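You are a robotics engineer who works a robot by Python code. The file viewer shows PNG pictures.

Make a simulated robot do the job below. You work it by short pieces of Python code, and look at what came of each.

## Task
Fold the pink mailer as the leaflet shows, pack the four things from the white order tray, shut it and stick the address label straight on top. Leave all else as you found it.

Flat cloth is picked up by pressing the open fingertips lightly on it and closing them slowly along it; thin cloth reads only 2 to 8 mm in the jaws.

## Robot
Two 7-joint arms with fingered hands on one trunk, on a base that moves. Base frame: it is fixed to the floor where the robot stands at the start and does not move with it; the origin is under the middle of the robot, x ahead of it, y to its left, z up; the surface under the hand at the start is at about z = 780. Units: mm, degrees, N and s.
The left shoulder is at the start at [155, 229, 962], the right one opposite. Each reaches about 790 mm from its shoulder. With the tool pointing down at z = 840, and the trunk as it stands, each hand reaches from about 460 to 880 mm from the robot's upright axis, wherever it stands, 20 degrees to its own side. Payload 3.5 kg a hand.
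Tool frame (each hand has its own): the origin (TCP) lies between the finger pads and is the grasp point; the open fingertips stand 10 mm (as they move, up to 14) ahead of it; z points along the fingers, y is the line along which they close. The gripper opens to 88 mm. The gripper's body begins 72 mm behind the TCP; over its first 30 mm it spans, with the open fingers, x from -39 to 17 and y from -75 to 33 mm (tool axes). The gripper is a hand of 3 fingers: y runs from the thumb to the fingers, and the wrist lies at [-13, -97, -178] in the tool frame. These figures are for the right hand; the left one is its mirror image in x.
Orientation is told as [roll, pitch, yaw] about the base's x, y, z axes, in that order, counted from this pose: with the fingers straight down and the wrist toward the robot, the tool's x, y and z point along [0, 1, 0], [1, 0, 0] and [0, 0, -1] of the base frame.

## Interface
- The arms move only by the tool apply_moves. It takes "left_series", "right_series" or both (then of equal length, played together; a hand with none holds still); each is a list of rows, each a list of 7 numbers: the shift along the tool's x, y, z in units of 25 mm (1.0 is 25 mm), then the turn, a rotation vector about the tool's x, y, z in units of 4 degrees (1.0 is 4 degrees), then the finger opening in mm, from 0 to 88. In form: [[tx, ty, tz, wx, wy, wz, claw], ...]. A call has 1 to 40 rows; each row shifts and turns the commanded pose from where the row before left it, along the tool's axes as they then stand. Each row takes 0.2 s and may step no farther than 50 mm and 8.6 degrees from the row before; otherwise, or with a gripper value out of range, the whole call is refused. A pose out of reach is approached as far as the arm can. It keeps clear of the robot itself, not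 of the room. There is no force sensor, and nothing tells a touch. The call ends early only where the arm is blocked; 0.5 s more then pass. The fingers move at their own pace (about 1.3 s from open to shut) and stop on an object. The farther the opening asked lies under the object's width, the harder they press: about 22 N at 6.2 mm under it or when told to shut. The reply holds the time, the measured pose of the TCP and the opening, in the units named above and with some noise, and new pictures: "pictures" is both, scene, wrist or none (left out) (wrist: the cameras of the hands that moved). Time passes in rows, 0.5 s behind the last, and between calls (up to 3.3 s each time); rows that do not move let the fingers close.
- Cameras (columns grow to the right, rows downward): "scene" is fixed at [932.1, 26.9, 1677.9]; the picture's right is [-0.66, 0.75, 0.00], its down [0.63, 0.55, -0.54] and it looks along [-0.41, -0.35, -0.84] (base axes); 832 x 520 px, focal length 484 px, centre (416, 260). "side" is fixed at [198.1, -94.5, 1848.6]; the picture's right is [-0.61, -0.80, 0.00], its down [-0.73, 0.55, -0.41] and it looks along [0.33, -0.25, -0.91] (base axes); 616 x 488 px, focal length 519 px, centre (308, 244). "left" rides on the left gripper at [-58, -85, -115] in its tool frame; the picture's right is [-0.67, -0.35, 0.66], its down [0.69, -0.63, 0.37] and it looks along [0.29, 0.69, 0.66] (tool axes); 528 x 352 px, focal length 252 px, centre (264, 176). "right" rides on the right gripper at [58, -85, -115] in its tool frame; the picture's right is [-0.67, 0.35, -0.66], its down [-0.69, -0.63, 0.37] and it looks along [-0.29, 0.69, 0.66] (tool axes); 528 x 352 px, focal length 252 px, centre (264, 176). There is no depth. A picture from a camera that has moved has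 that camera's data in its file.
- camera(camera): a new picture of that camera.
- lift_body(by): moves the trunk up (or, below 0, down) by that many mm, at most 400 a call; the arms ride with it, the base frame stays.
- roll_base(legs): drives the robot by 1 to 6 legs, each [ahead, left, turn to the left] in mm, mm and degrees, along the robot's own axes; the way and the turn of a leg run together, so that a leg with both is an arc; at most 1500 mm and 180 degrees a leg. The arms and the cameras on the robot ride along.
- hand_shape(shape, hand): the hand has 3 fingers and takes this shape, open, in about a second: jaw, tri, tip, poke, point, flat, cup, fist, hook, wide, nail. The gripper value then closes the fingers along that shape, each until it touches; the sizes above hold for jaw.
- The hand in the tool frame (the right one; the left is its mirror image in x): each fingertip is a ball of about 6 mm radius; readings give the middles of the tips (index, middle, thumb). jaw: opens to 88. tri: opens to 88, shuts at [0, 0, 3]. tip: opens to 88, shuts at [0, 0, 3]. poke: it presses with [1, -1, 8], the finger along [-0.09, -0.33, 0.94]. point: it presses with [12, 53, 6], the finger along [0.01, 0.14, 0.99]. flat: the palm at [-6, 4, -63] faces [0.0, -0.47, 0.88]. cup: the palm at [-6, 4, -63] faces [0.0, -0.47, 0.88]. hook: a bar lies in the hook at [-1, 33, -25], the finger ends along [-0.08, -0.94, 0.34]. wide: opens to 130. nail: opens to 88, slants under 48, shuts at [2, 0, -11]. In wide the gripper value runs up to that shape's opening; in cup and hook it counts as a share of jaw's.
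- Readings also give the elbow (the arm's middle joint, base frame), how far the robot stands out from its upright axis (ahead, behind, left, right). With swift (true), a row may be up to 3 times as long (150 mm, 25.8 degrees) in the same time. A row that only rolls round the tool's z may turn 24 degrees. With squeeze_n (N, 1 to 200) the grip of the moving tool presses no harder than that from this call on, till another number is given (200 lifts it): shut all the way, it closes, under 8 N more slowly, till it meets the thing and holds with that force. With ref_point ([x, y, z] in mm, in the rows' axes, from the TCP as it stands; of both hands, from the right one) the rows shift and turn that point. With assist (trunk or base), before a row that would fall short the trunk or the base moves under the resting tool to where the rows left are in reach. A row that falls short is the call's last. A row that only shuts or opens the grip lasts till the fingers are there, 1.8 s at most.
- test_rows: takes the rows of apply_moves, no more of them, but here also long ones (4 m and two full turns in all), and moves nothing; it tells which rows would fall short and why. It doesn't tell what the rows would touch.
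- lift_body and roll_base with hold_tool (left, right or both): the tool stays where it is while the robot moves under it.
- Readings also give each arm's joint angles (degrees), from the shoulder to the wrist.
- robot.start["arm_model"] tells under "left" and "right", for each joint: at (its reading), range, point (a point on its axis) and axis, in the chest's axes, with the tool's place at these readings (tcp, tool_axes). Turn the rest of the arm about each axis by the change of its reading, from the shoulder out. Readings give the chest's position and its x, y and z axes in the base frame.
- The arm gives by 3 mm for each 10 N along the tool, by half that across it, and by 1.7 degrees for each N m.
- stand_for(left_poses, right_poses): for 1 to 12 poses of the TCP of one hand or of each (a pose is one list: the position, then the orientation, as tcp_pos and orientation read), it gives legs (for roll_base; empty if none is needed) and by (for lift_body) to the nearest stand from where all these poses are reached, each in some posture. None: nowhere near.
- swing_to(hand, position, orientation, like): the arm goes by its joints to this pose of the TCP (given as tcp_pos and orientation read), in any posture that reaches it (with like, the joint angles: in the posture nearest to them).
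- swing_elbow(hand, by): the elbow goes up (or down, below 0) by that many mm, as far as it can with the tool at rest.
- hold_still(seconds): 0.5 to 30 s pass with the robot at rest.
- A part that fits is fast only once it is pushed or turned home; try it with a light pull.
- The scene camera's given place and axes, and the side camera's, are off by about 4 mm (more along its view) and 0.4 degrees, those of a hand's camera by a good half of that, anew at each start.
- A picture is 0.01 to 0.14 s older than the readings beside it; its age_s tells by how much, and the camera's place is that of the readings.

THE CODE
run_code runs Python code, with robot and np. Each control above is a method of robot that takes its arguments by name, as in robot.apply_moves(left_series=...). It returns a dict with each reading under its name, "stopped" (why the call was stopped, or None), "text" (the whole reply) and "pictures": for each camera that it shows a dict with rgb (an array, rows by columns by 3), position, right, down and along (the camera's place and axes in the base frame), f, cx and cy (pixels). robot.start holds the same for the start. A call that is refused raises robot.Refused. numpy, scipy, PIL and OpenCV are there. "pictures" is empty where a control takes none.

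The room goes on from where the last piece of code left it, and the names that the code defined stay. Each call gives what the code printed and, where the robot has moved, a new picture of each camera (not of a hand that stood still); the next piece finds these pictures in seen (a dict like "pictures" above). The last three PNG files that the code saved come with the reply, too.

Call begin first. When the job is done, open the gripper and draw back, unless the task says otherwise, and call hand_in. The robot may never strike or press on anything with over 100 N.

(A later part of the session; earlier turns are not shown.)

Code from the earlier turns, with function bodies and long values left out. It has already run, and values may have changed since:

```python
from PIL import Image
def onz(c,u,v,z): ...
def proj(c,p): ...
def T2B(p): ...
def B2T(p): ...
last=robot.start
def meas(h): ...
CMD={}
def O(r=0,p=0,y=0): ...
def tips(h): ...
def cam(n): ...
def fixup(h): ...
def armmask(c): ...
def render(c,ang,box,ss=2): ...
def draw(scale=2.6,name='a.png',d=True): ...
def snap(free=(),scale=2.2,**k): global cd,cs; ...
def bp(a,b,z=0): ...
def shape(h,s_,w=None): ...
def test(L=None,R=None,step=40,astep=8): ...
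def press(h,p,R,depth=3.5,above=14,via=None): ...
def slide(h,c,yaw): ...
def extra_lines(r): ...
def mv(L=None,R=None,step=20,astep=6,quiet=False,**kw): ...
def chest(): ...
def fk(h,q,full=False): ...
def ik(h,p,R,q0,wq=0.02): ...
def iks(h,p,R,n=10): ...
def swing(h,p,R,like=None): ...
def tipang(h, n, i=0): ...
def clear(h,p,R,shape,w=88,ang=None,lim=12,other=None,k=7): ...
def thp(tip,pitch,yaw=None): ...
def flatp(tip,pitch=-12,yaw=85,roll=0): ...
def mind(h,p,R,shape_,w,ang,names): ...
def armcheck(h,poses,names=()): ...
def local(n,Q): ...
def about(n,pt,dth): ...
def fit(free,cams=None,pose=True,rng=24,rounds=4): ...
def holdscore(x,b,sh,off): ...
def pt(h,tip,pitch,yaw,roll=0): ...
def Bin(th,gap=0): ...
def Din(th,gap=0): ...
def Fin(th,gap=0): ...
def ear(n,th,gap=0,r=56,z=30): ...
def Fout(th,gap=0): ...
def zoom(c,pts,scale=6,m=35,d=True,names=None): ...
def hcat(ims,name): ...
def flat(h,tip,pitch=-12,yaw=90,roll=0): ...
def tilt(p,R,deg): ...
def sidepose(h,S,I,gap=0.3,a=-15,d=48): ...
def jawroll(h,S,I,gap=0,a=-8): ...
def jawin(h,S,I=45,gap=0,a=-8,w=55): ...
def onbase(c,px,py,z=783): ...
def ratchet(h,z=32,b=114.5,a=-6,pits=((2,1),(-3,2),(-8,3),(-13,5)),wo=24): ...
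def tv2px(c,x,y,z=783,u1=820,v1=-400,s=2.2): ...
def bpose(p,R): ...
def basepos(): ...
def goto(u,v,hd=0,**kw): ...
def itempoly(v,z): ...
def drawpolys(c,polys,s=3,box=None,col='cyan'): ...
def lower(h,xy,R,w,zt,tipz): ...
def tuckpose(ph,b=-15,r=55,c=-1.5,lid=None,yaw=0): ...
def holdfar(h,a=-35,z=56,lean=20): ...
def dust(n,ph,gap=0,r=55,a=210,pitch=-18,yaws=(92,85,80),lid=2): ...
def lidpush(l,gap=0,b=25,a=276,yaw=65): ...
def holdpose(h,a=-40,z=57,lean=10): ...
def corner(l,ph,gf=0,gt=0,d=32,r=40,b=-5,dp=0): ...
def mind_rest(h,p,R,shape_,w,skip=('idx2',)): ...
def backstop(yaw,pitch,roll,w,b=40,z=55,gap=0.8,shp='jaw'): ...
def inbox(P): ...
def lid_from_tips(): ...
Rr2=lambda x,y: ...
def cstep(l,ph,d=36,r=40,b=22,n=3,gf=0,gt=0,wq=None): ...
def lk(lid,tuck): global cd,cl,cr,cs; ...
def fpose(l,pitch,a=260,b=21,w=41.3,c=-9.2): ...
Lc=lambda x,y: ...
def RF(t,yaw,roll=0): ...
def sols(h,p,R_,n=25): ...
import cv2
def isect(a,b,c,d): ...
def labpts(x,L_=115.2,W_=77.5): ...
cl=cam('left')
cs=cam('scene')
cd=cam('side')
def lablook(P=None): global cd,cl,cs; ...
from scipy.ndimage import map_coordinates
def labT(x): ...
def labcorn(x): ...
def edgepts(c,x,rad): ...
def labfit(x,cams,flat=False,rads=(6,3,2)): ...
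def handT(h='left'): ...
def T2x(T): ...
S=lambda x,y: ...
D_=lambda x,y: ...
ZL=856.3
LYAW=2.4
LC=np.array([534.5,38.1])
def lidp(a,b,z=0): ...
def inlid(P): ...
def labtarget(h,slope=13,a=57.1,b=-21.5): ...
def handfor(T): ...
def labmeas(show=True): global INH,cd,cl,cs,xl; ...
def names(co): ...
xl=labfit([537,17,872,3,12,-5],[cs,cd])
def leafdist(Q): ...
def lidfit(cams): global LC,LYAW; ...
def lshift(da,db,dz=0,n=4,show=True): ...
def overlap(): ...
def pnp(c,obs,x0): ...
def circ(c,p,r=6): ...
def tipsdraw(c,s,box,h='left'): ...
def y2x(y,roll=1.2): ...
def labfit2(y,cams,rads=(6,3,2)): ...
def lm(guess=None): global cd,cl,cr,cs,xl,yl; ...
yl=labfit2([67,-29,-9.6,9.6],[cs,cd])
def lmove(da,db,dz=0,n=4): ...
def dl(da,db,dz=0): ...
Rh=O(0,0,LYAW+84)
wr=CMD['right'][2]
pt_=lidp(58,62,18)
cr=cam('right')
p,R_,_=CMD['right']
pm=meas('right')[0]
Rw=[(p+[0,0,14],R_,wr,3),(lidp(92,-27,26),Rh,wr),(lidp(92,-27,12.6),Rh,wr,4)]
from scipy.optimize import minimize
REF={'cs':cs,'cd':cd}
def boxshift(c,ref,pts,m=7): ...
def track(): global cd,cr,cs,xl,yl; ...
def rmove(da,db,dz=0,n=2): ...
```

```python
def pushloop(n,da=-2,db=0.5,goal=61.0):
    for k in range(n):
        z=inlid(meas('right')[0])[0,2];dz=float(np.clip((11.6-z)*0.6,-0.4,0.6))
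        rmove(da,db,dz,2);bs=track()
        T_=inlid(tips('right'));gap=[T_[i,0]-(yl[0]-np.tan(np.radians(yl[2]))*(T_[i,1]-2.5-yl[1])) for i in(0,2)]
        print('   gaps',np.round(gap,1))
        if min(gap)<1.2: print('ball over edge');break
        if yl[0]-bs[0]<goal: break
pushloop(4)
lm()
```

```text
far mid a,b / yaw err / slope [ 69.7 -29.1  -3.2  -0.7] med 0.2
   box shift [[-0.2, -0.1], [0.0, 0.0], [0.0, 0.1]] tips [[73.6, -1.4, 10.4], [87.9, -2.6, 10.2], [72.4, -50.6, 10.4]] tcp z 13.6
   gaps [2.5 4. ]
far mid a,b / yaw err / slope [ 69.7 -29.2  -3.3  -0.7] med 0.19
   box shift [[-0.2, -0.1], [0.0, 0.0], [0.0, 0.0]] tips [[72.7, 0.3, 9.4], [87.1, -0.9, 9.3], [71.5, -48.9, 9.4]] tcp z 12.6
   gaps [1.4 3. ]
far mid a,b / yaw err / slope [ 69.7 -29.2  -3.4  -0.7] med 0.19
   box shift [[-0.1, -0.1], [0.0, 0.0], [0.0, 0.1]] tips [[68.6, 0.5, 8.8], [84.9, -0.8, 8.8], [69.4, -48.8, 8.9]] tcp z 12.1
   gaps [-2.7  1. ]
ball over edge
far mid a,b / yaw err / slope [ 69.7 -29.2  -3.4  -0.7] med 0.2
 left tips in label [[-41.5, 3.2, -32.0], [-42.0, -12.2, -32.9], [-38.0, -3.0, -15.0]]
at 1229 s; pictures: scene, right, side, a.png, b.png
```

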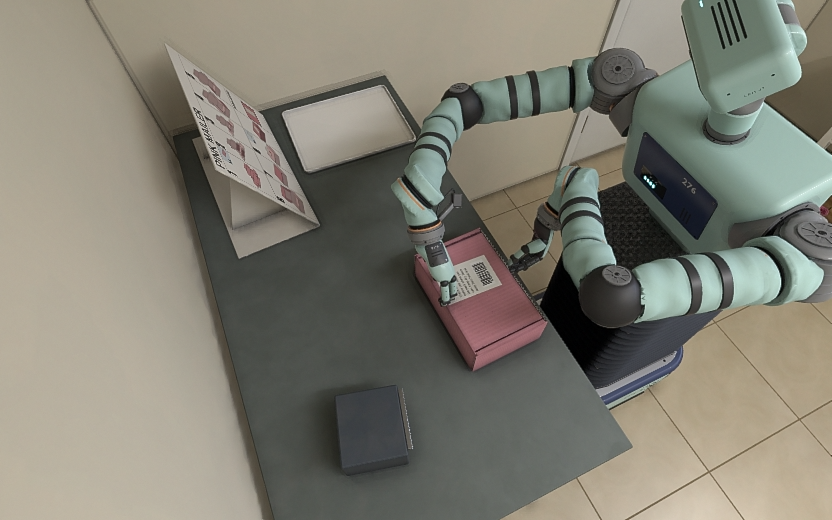

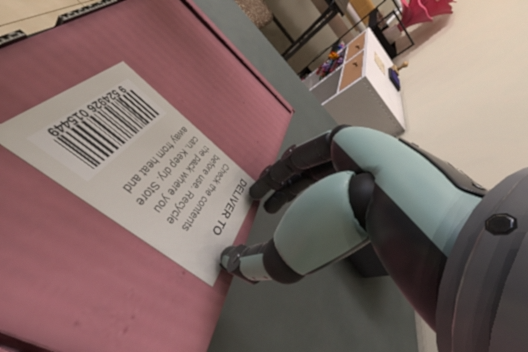

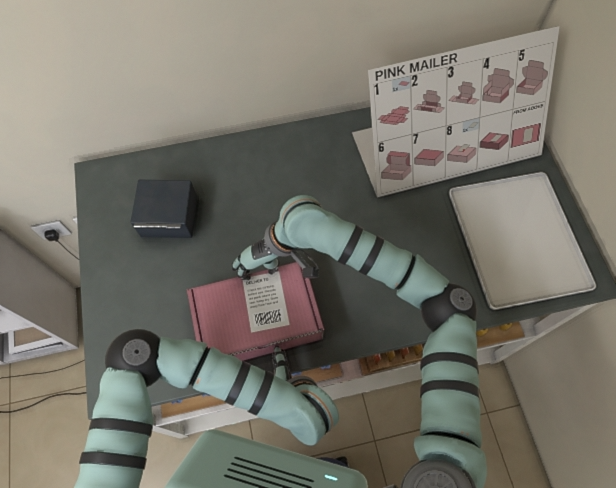

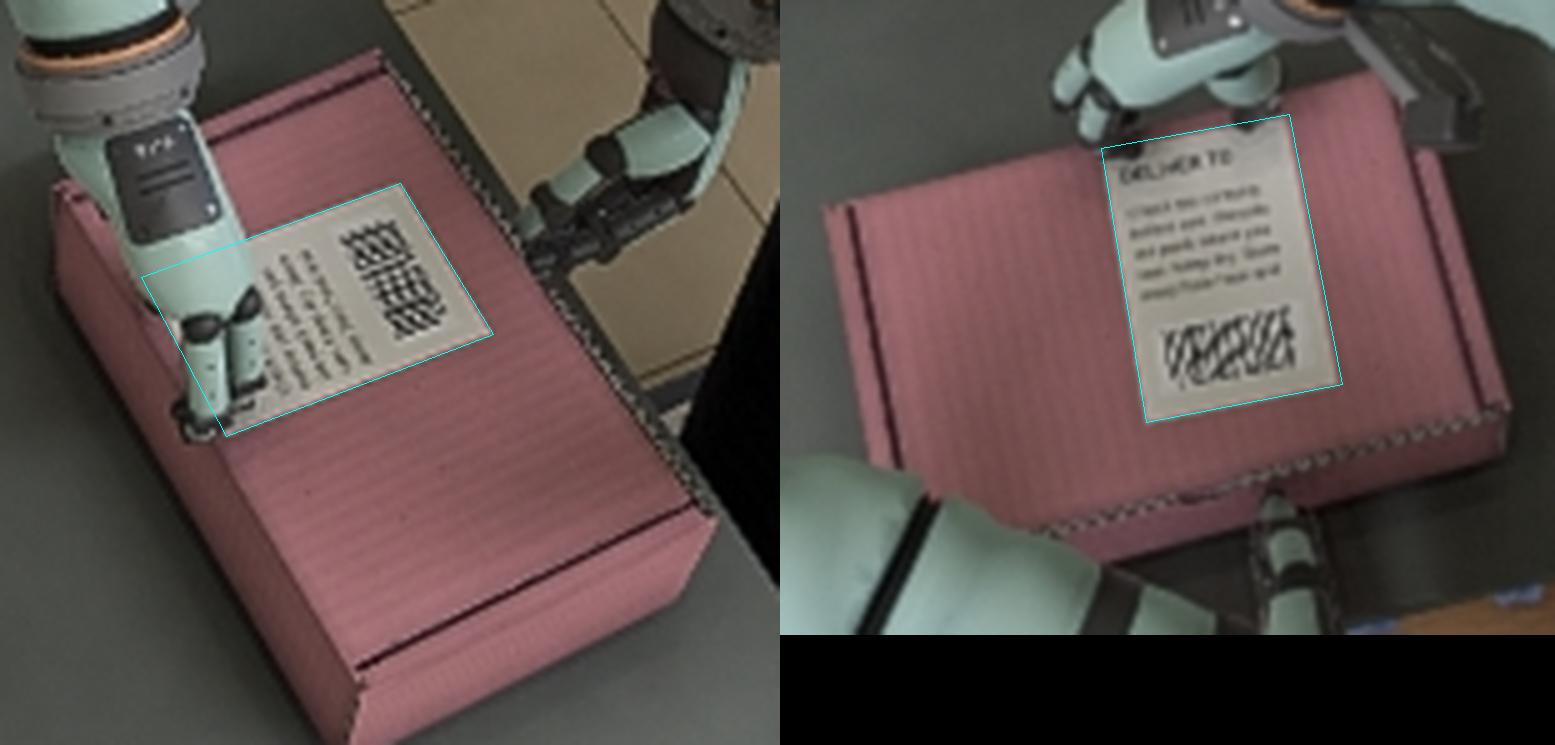

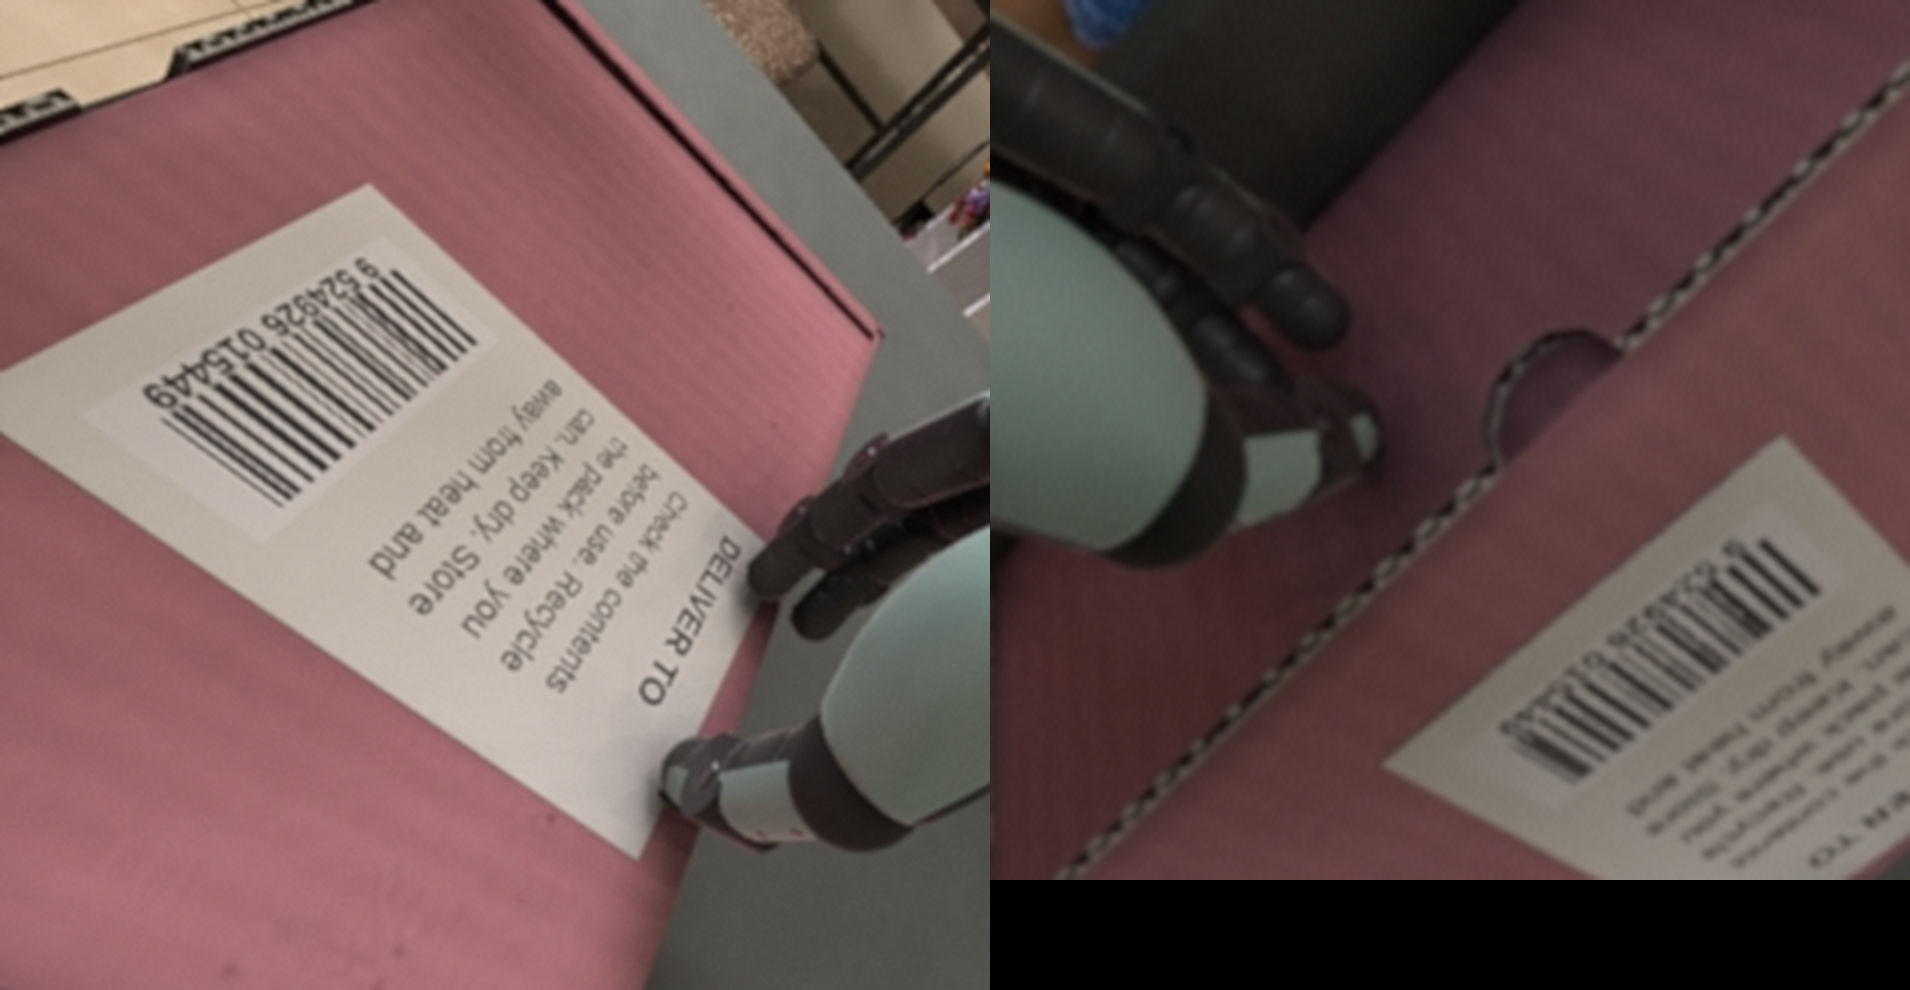

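```python
rmove(0,0,5,2);rmove(9,-1,0,3);fixup('right');CMD['right']=(CMD['right'][0],CMD['right'][1],wr)
track()
for k in range(10):
    zc=inlid(CMD['right'][0])[0,2]
    rmove(0,0,-1.5 if zc>14.5 else -0.8,1)
    zc=inlid(CMD['right'][0])[0,2];zm=inlid(meas('right')[0])[0,2]
    print(zc,zm,inlid(tips('right')).tolist(),last['right_width'])
    if zm-zc>1.3 and zm<12.3 or zc<8.6: break
track();lm()
```

```text
far mid a,b / yaw err / slope [ 69.7 -29.1  -3.2  -0.7] med 0.18
   box shift [[-0.1, -0.1], [0.0, 0.0], [0.0, 0.1]] tips [[76.8, -0.3, 13.6], [91.4, -1.9, 13.5], [75.9, -49.9, 13.6]] tcp z 16.8
15.3 15.0 [[78.2, -0.1, 11.8], [92.8, -1.6, 11.7], [77.3, -49.7, 11.8]] 36.2
13.8 13.7 [[77.9, 0.2, 10.5], [92.5, -1.3, 10.4], [77.0, -49.4, 10.5]] 36.2
13.0 13.3 [[77.2, -1.6, 10.1], [91.8, -3.1, 10.0], [76.3, -51.2, 10.1]] 36.2
12.2 11.8 [[78.4, -0.8, 8.6], [93.1, -2.3, 8.5], [77.5, -50.3, 8.6]] 36.2
11.4 11.4 [[78.1, -0.9, 8.2], [92.7, -2.4, 8.1], [76.3, -50.3, 8.3]] 36.3
10.6 11.3 [[78.2, -1.0, 8.1], [92.8, -2.5, 8.0], [77.4, -50.7, 7.9]] 36.3
9.8 11.3 [[77.6, -1.8, 8.9], [92.8, -2.5, 8.0], [77.4, -50.7, 7.9]] 36.1
far mid a,b / yaw err / slope [ 69.7 -29.1  -3.2  -0.7] med 0.2
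   box shift [[-0.1, -0.1], [0.0, 0.0], [0.0, 0.0]] tips [[77.6, -1.8, 8.9], [92.8, -2.5, 8.0], [77.4, -50.7, 7.9]] tcp z 11.3
far mid a,b / yaw err / slope [ 69.7 -29.1  -3.2  -0.7] med 0.21
 left tips in label [[-41.7, 3.5, -31.8], [-42.2, -11.9, -32.7], [-38.3, -2.7, -14.8]]
at 1234 s; pictures: scene, right, side, a.png, b.png
```

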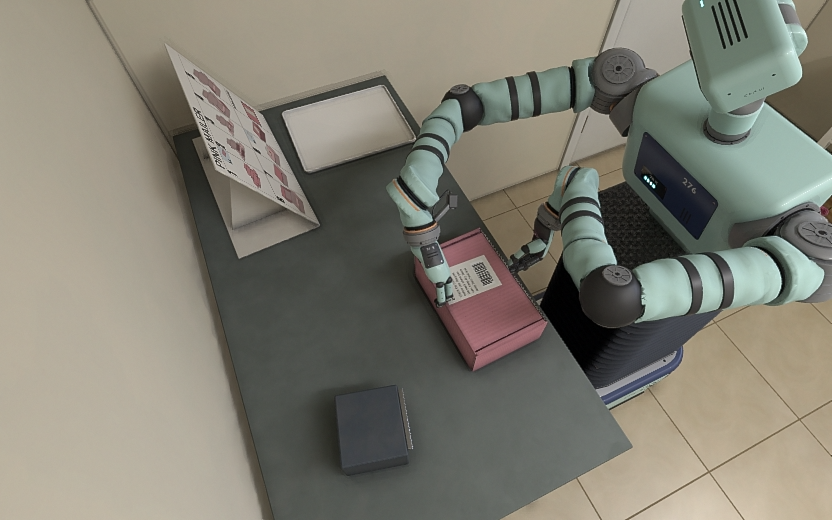

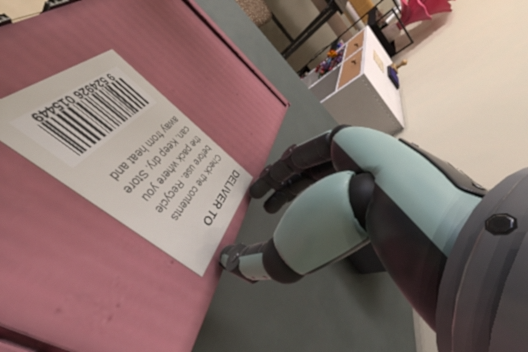

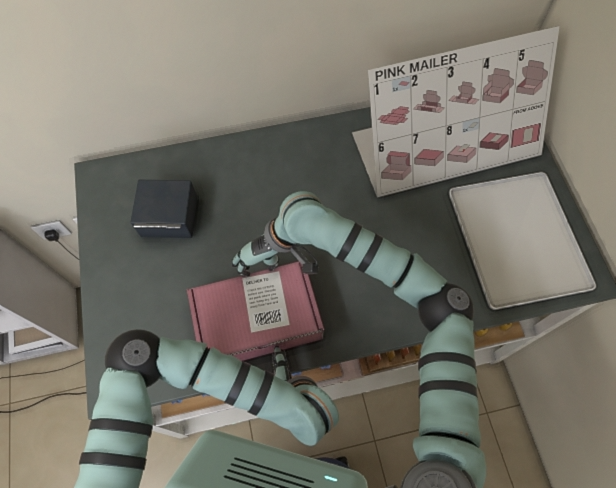

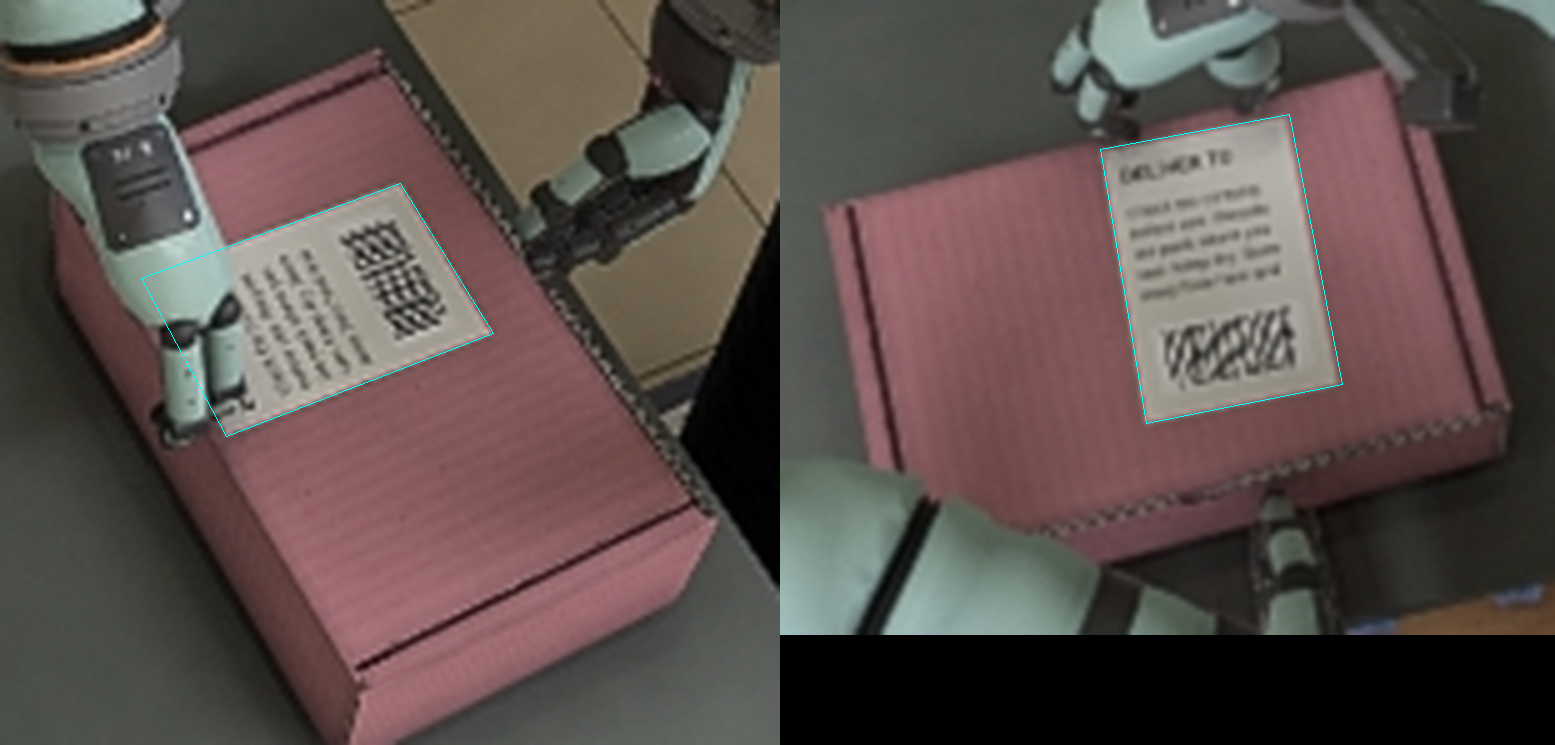

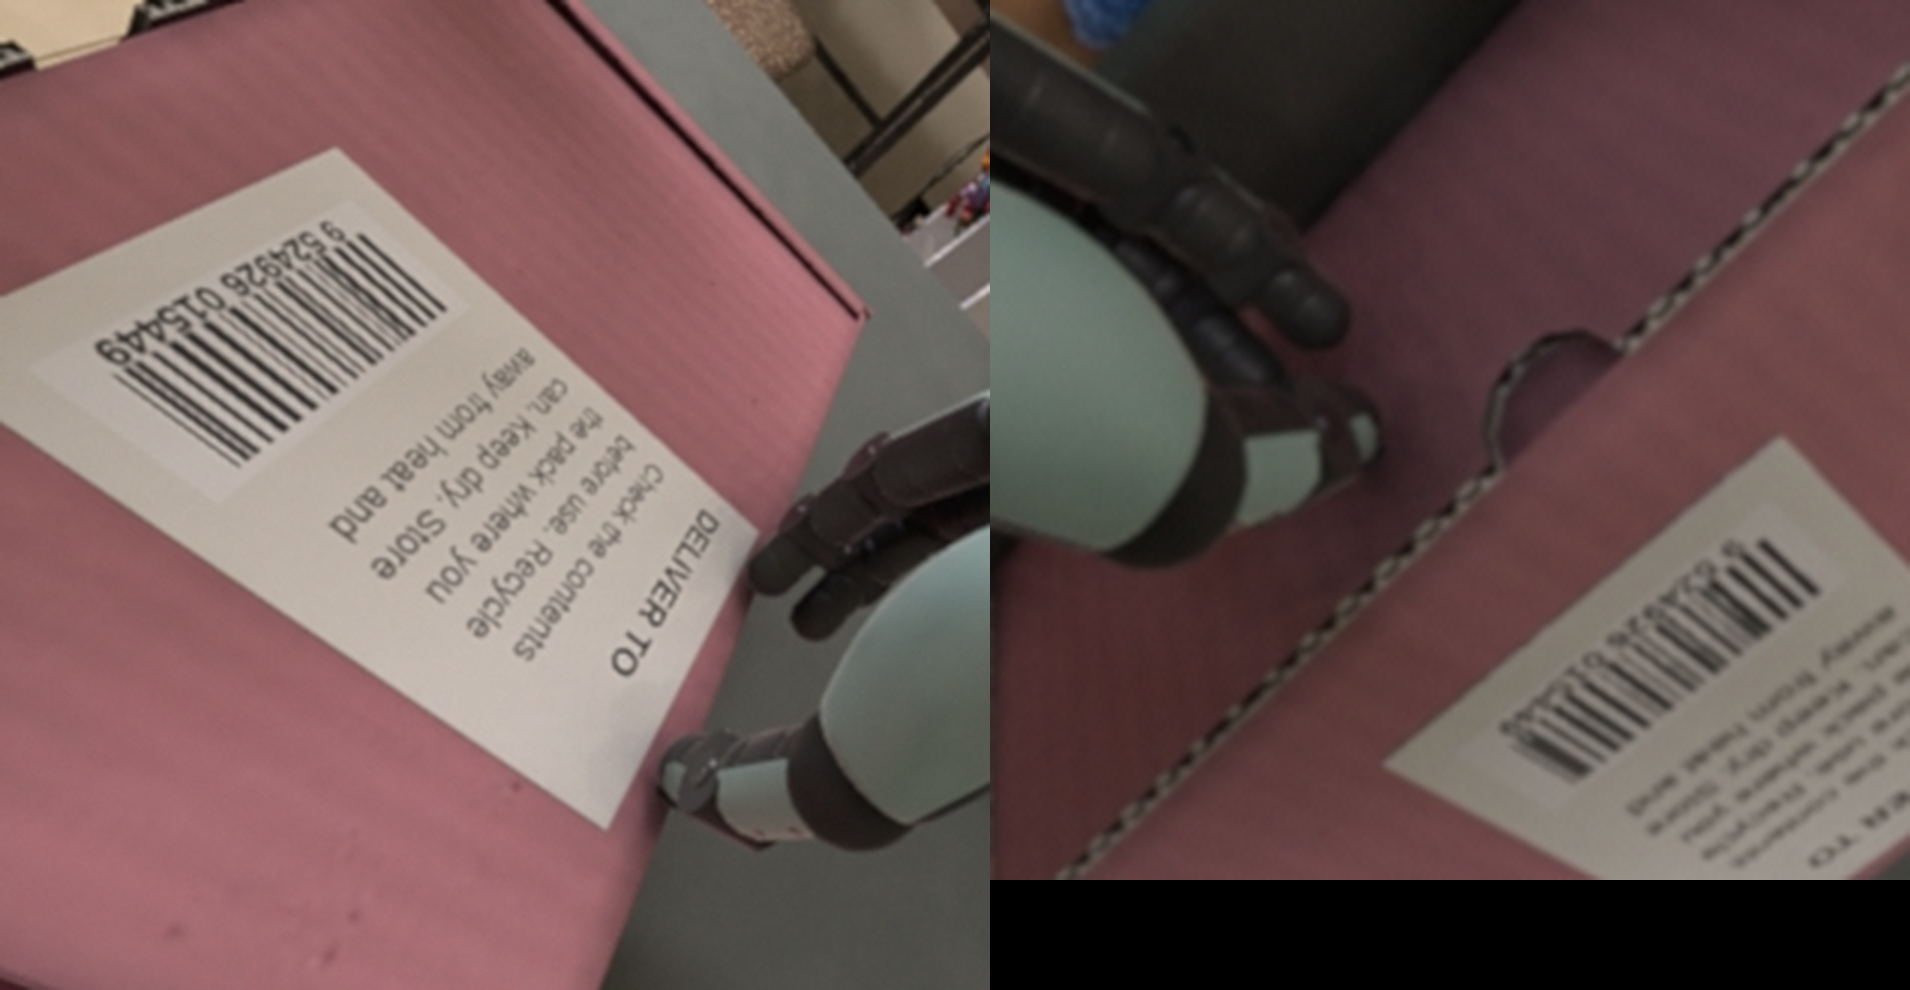

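```python
def pushloop(n,da=-2,db=0.3,goal=61.0,gmin=1.8):
    for k in range(n):
        rmove(da,db,0,2);bs=track()
        T_=inlid(tips('right'));gap=[T_[i,0]-(yl[0]-np.tan(np.radians(yl[2]))*(T_[i,1]-2.5-yl[1])) for i in(0,2)]
        print('   gaps',np.round(gap,1),last['right_width'])
        if min(gap)<gmin: print('ball at edge');break
        if yl[0]-bs[0]<goal: break
pushloop(5)
lm()
```

```text
far mid a,b / yaw err / slope [ 69.7 -29.1  -3.2  -0.7] med 0.2
   box shift [[-0.2, -0.1], [0.0, 0.0], [0.0, 0.1]] tips [[76.2, -2.0, 7.9], [90.1, -2.9, 7.6], [76.7, -50.1, 8.9]] tcp z 10.9
   gaps [5.1 8.4] 36.1
far mid a,b / yaw err / slope [ 68.6 -29.   -3.1  -0.6] med 0.21
   box shift [[-1.4, 0.0], [-0.6, 0.2], [-0.7, 0.4]] tips [[74.0, -1.2, 7.2], [87.7, -1.2, 8.7], [72.6, -49.4, 9.4]] tcp z 11.9
   gaps [4.  5.2] 33.7
far mid a,b / yaw err / slope [ 67.7 -28.9  -3.   -0.6] med 0.19
   box shift [[-2.6, -0.1], [-1.1, 0.1], [-1.0, -0.1]] tips [[73.2, -0.3, 8.9], [88.1, -1.9, 8.8], [72.7, -50.0, 9.7]] tcp z 12.1
   gaps [4.1 6.3] 35.7
far mid a,b / yaw err / slope [ 67.  -28.6  -2.7  -0.6] med 0.2
   box shift [[-3.9, 0.2], [-1.9, -0.3], [-1.1, -0.2]] tips [[71.7, -2.4, 7.7], [86.1, -2.4, 8.5], [70.4, -49.3, 8.5]] tcp z 11.6
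   gaps [3.5 4.5] 33.8
far mid a,b / yaw err / slope [ 61.7 -27.5  -1.3  -0.6] med 0.22
   box shift [[-3.9, 0.3], [-1.9, -0.5], [-1.1, -0.3]] tips [[67.2, 1.2, 9.1], [83.7, -1.0, 9.2], [70.1, -49.4, 9.9]] tcp z 12.4
   gaps [4.9 8.9] 37.0
far mid a,b / yaw err / slope [ 61.6 -27.5  -1.3  -0.3] med 0.2
 left tips in label [[-34.3, 7.7, -34.4], [-35.5, -7.7, -35.3], [-30.6, 0.4, -17.1]]
at 1239 s; pictures: scene, right, side, a.png, b.png
```

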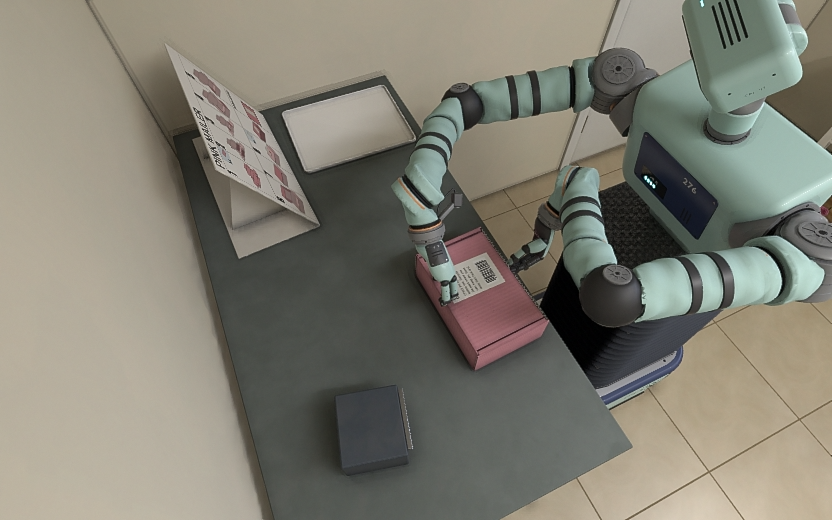

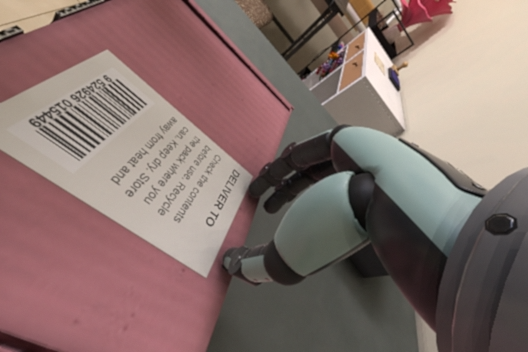

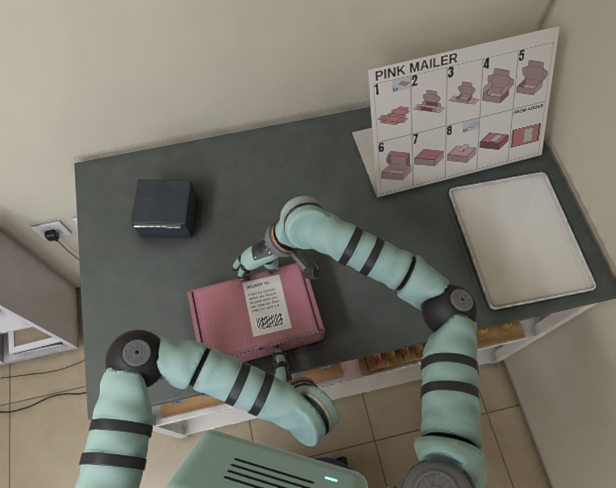

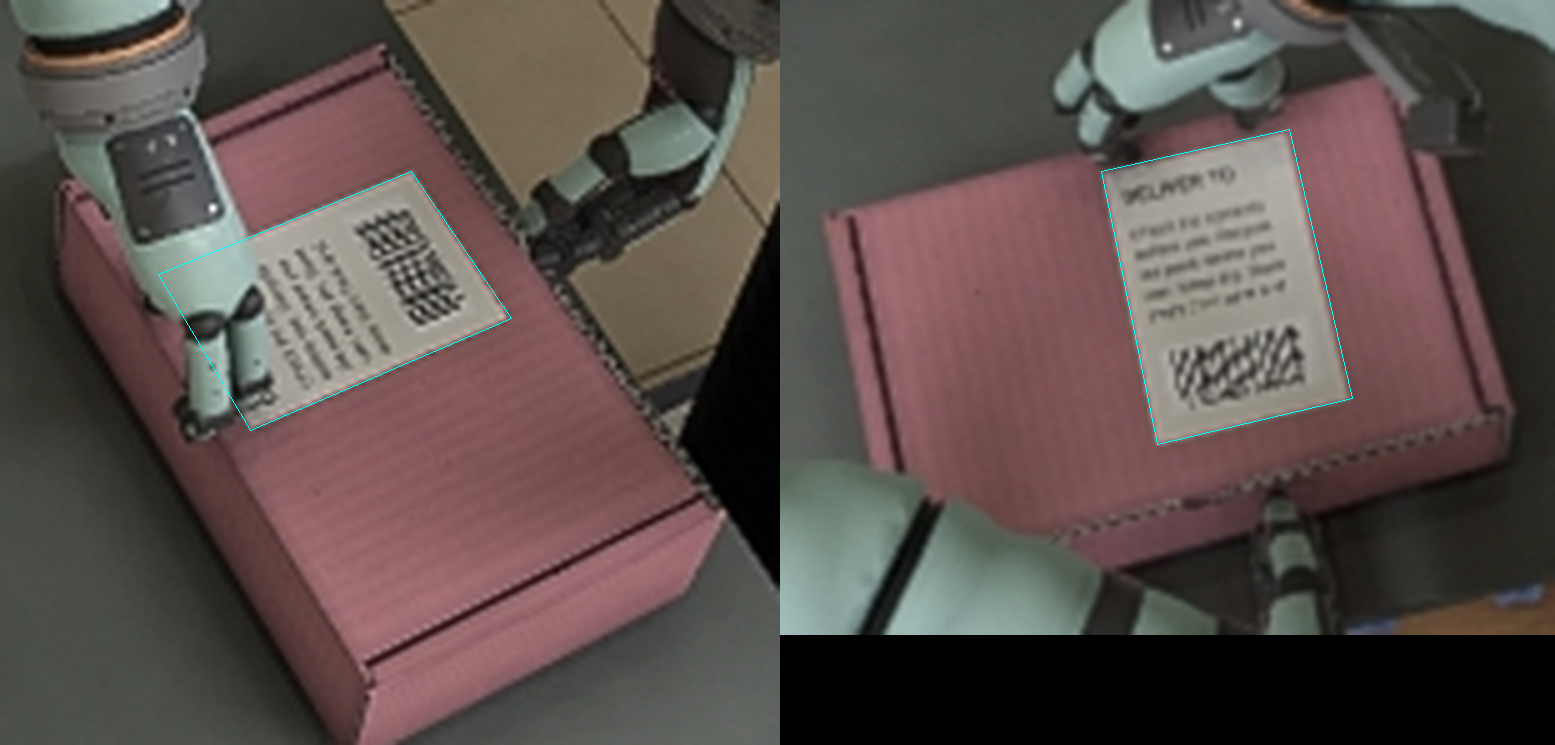

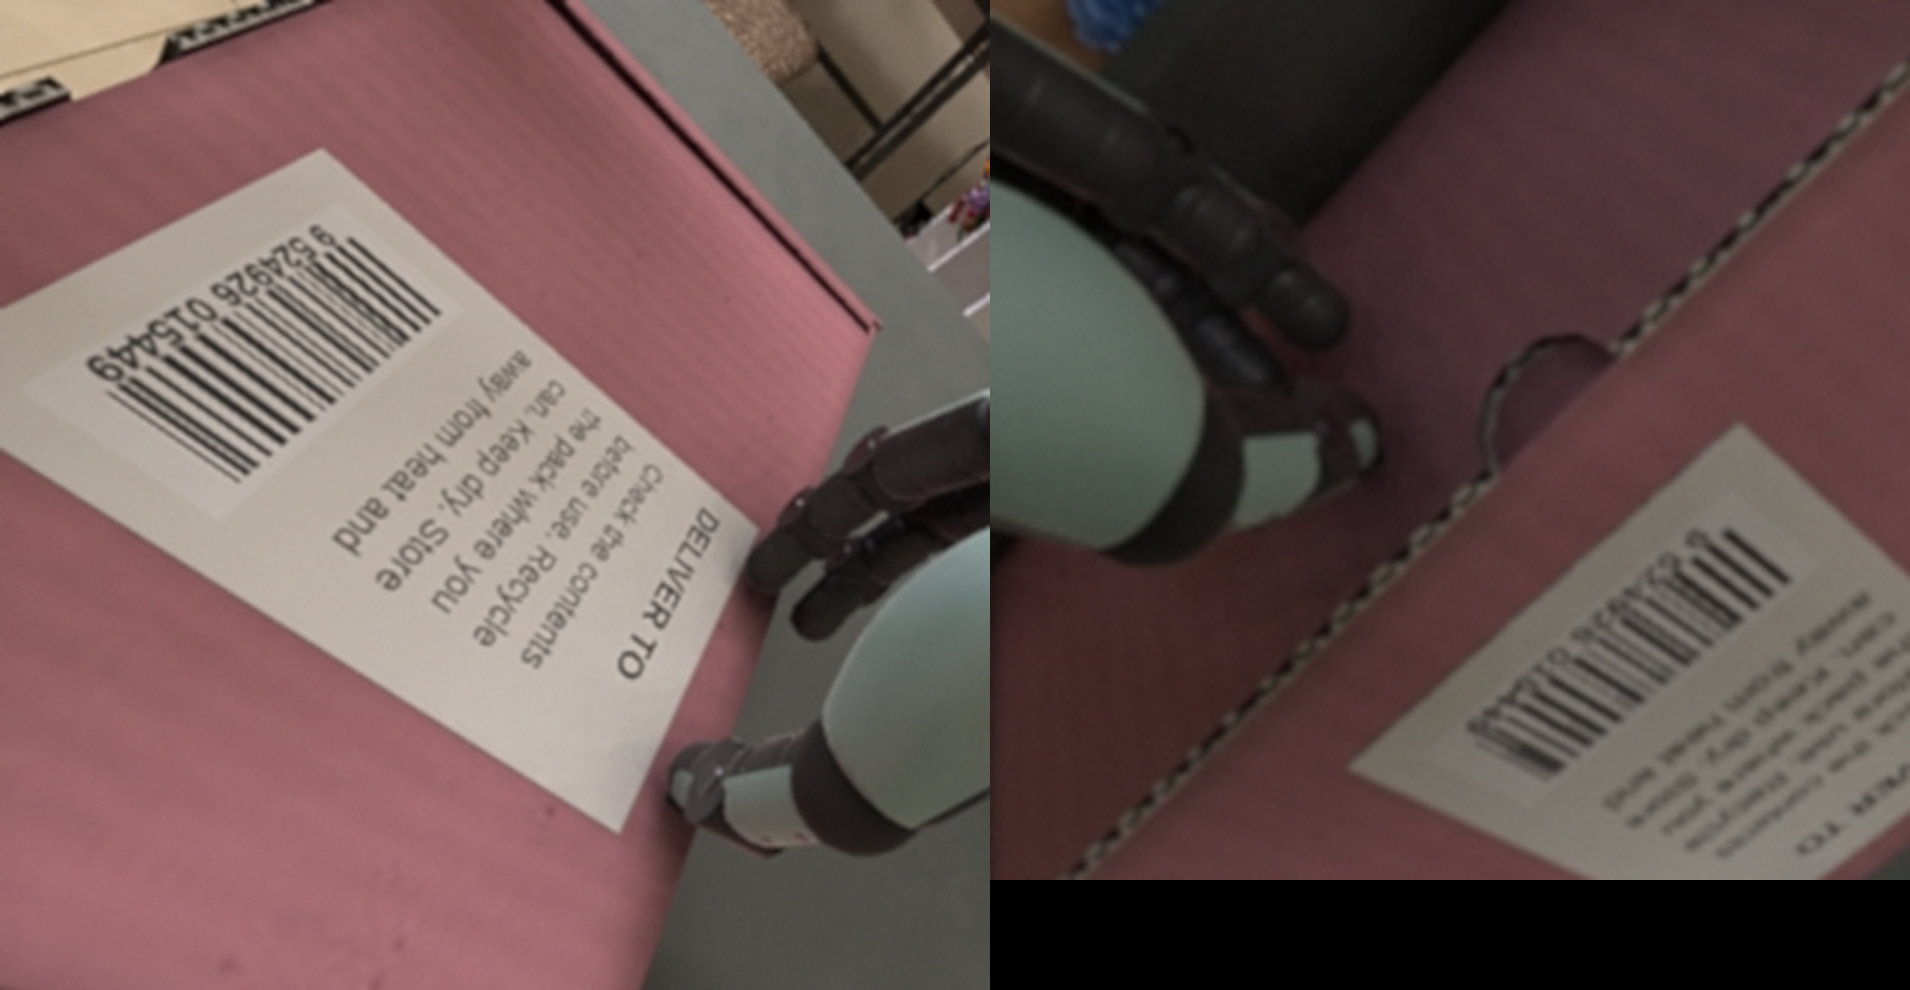

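```python
for k in range(4):
    rmove(-2,0.3,0,2);bs=track()
    T_=inlid(tips('right'));gap=[T_[i,0]-(yl[0]-np.tan(np.radians(yl[2]))*(T_[i,1]-2.5-yl[1])) for i in(0,2)]
    print('   gaps',np.round(gap,1),last['right_width'])
    if min(gap)<1.5 or yl[0]<57.0: break
lm()
```

```text
far mid a,b / yaw err / slope [ 60.5 -27.8  -1.6  -0.2] med 0.23
   box shift [[-3.6, 0.3], [-1.9, -0.6], [-1.1, -0.9]] tips [[67.0, -1.9, 9.8], [81.4, -2.9, 9.5], [64.3, -50.5, 9.9]] tcp z 12.6
   gaps [5.8 4.5] 36.0
far mid a,b / yaw err / slope [ 58.7 -28.1  -2.1  -0.2] med 0.2
   box shift [[-3.7, 0.3], [-1.9, -0.6], [-1.1, -0.9]] tips [[64.0, -0.6, 8.3], [78.4, -1.6, 7.9], [62.1, -50.5, 7.5]] tcp z 11.1
   gaps [4.4 4.3] 36.3
far mid a,b / yaw err / slope [ 57.5 -27.7  -1.7  -0.1] med 0.15
   box shift [[-3.6, 0.3], [-1.9, -0.7], [-1.0, -1.0]] tips [[62.1, -0.5, 9.9], [76.5, -1.6, 9.5], [61.6, -50.9, 9.7]] tcp z 12.8
   gaps [3.8 4.8] 36.2
far mid a,b / yaw err / slope [ 55.1 -27.1  -1.   -0.1] med 0.21
   box shift [[-3.5, 0.3], [-1.9, -0.7], [-0.9, -1.2]] tips [[60.8, -0.1, 8.2], [73.9, -1.5, 7.8], [59.8, -47.4, 8.4]] tcp z 11.0
   gaps [5.3 5.1] 35.8
far mid a,b / yaw err / slope [ 55.1 -27.1  -0.9  -0.1] med 0.2
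 left tips in label [[-27.7, 6.5, -33.2], [-28.8, -8.9, -34.1], [-23.5, -0.4, -14.6]]
at 1242 s; pictures: scene, right, left, side, a.png, b.png
```

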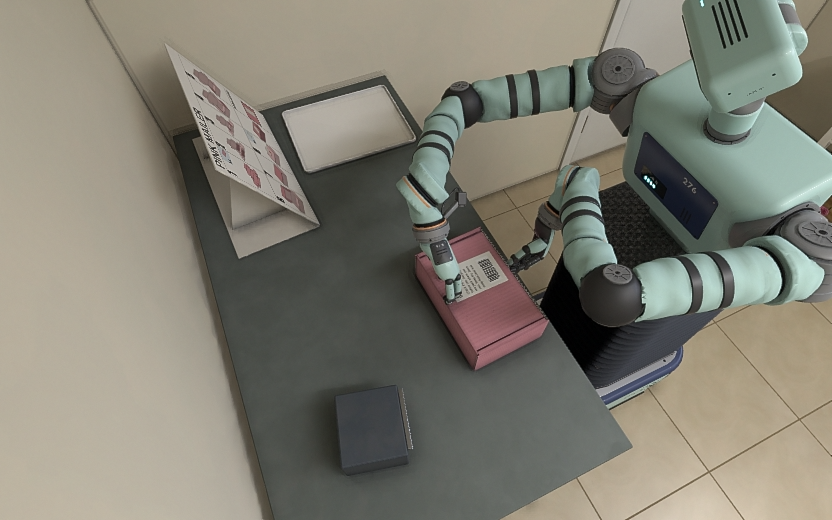

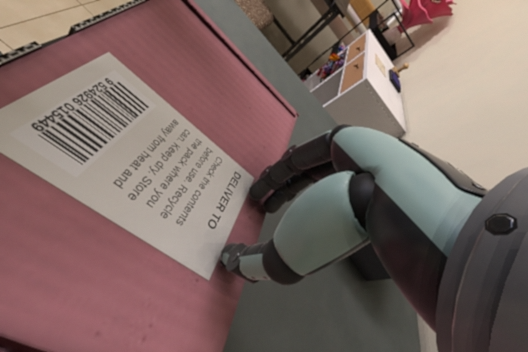

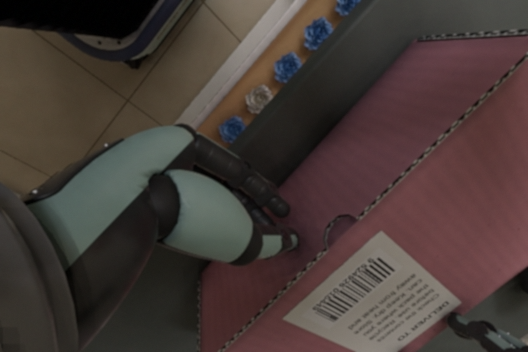

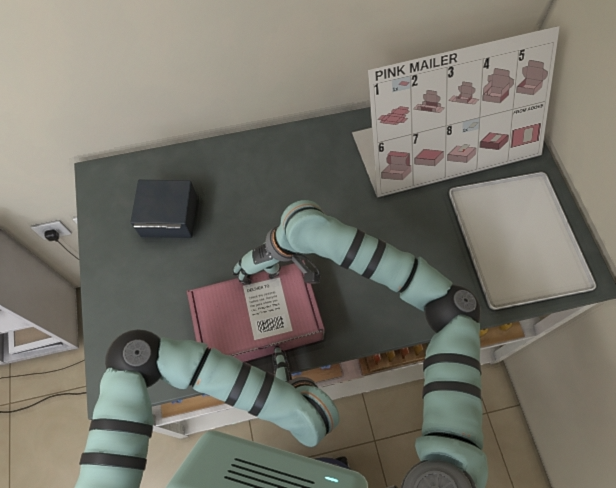

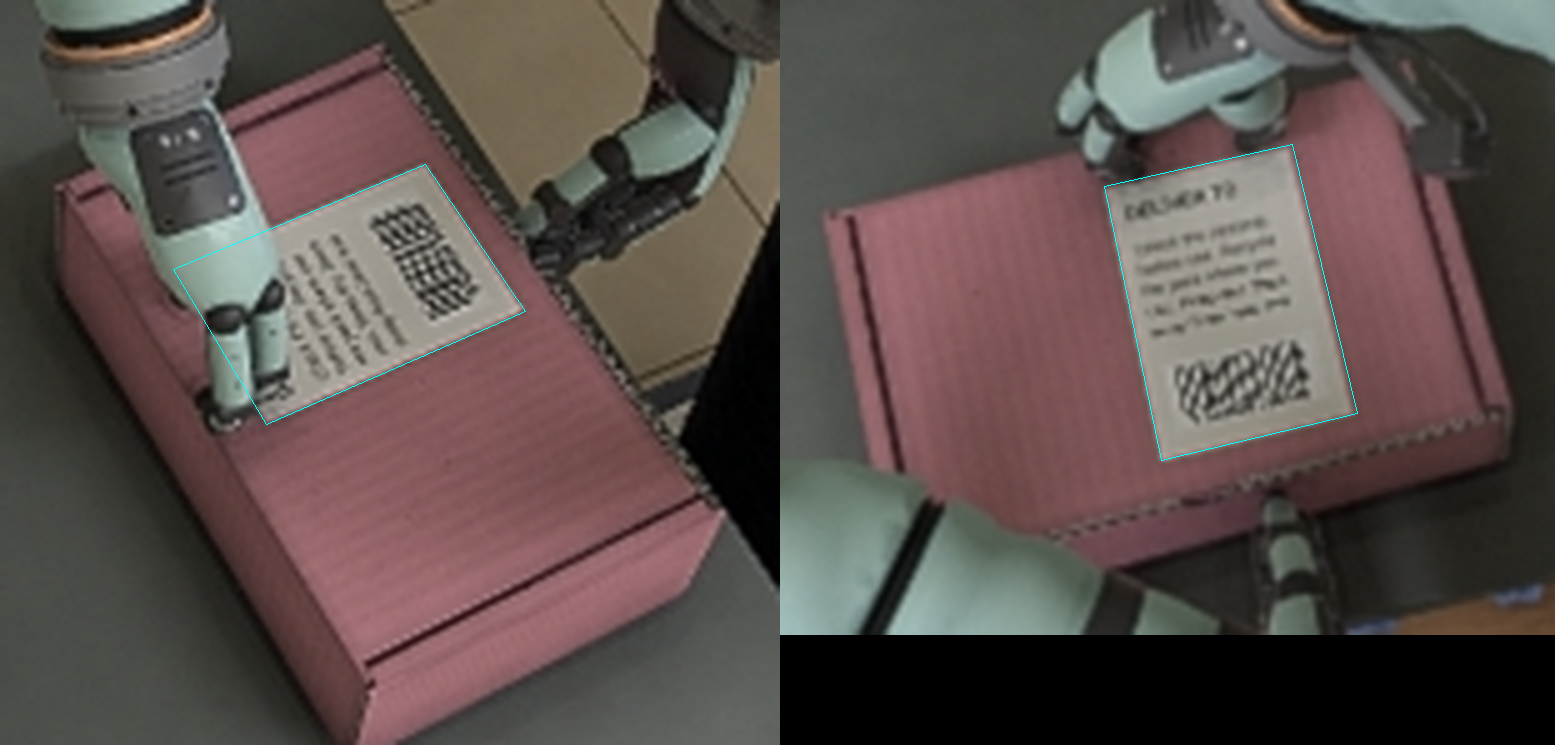

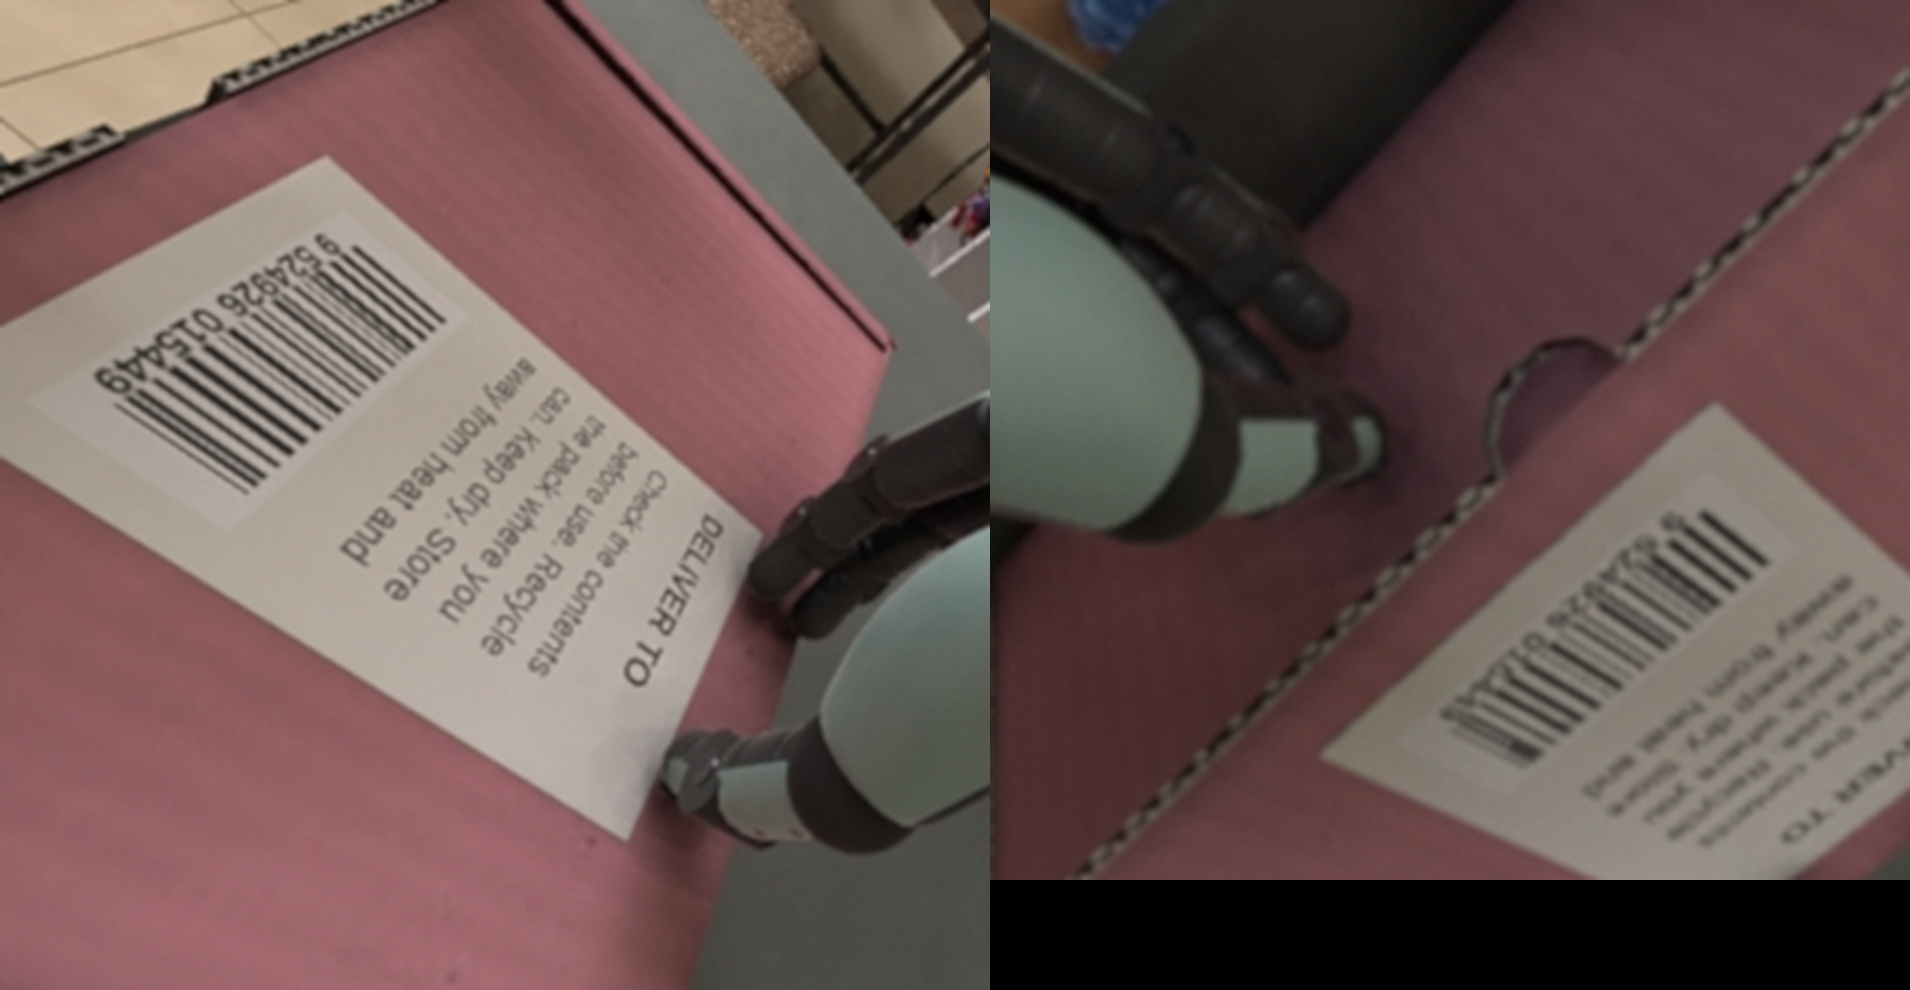

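```python
rmove(2,0,6,3);rmove(20,0,25,3);rmove(30,-110,40,7)
cs=cam('scene');cd=cam('side')
yl=labfit2(yl,[cs,cd]);xl=y2x(yl)
print(boxshift(cs,REF['cs'],[lidp(76,116,0),lidp(-76,116,0),lidp(-76,-116,0)]))
lidfit([cs,cd])
def rect(c,z=0.5,s=5):
    a=np.arange(95,-95,-1/s);b=np.arange(135,-135,-1/s);A,Bm=np.meshgrid(a,b,indexing='ij')
    cz,sz=np.cos(np.radians(LYAW)),np.sin(np.radians(LYAW));P=np.stack([LC[0]+cz*A-sz*Bm,LC[1]+sz*A+cz*Bm,np.full_like(A,ZL+z)],-1)
    px=proj(c,T2B(P.reshape(-1,3))).reshape(*A.shape,2).astype(np.float32)-0.5
    return cv2.remap(c['rgb'],px[...,0],px[...,1],cv2.INTER_CUBIC)
Image.fromarray(rect(cs)).save('a.png');Image.fromarray(rect(cd)).save('b.png')
```

```text
far mid a,b / yaw err / slope [ 55.9 -27.   -1.   -0.2] med 0.13
[[-0.7, 0.3], [-0.2, -0.8], [0.9, -0.9]]
[(0, 1, 25, np.float64(0.74), np.float64(111.1)), (0, -1, 25, np.float64(0.58), np.float64(-112.8)), (1, 1, 19, np.float64(0.85), np.float64(112.0)), (1, -1, 25, np.float64(0.63), np.float64(-111.3))]
at 1246 s; pictures: scene, right, side, a.png, b.png
```

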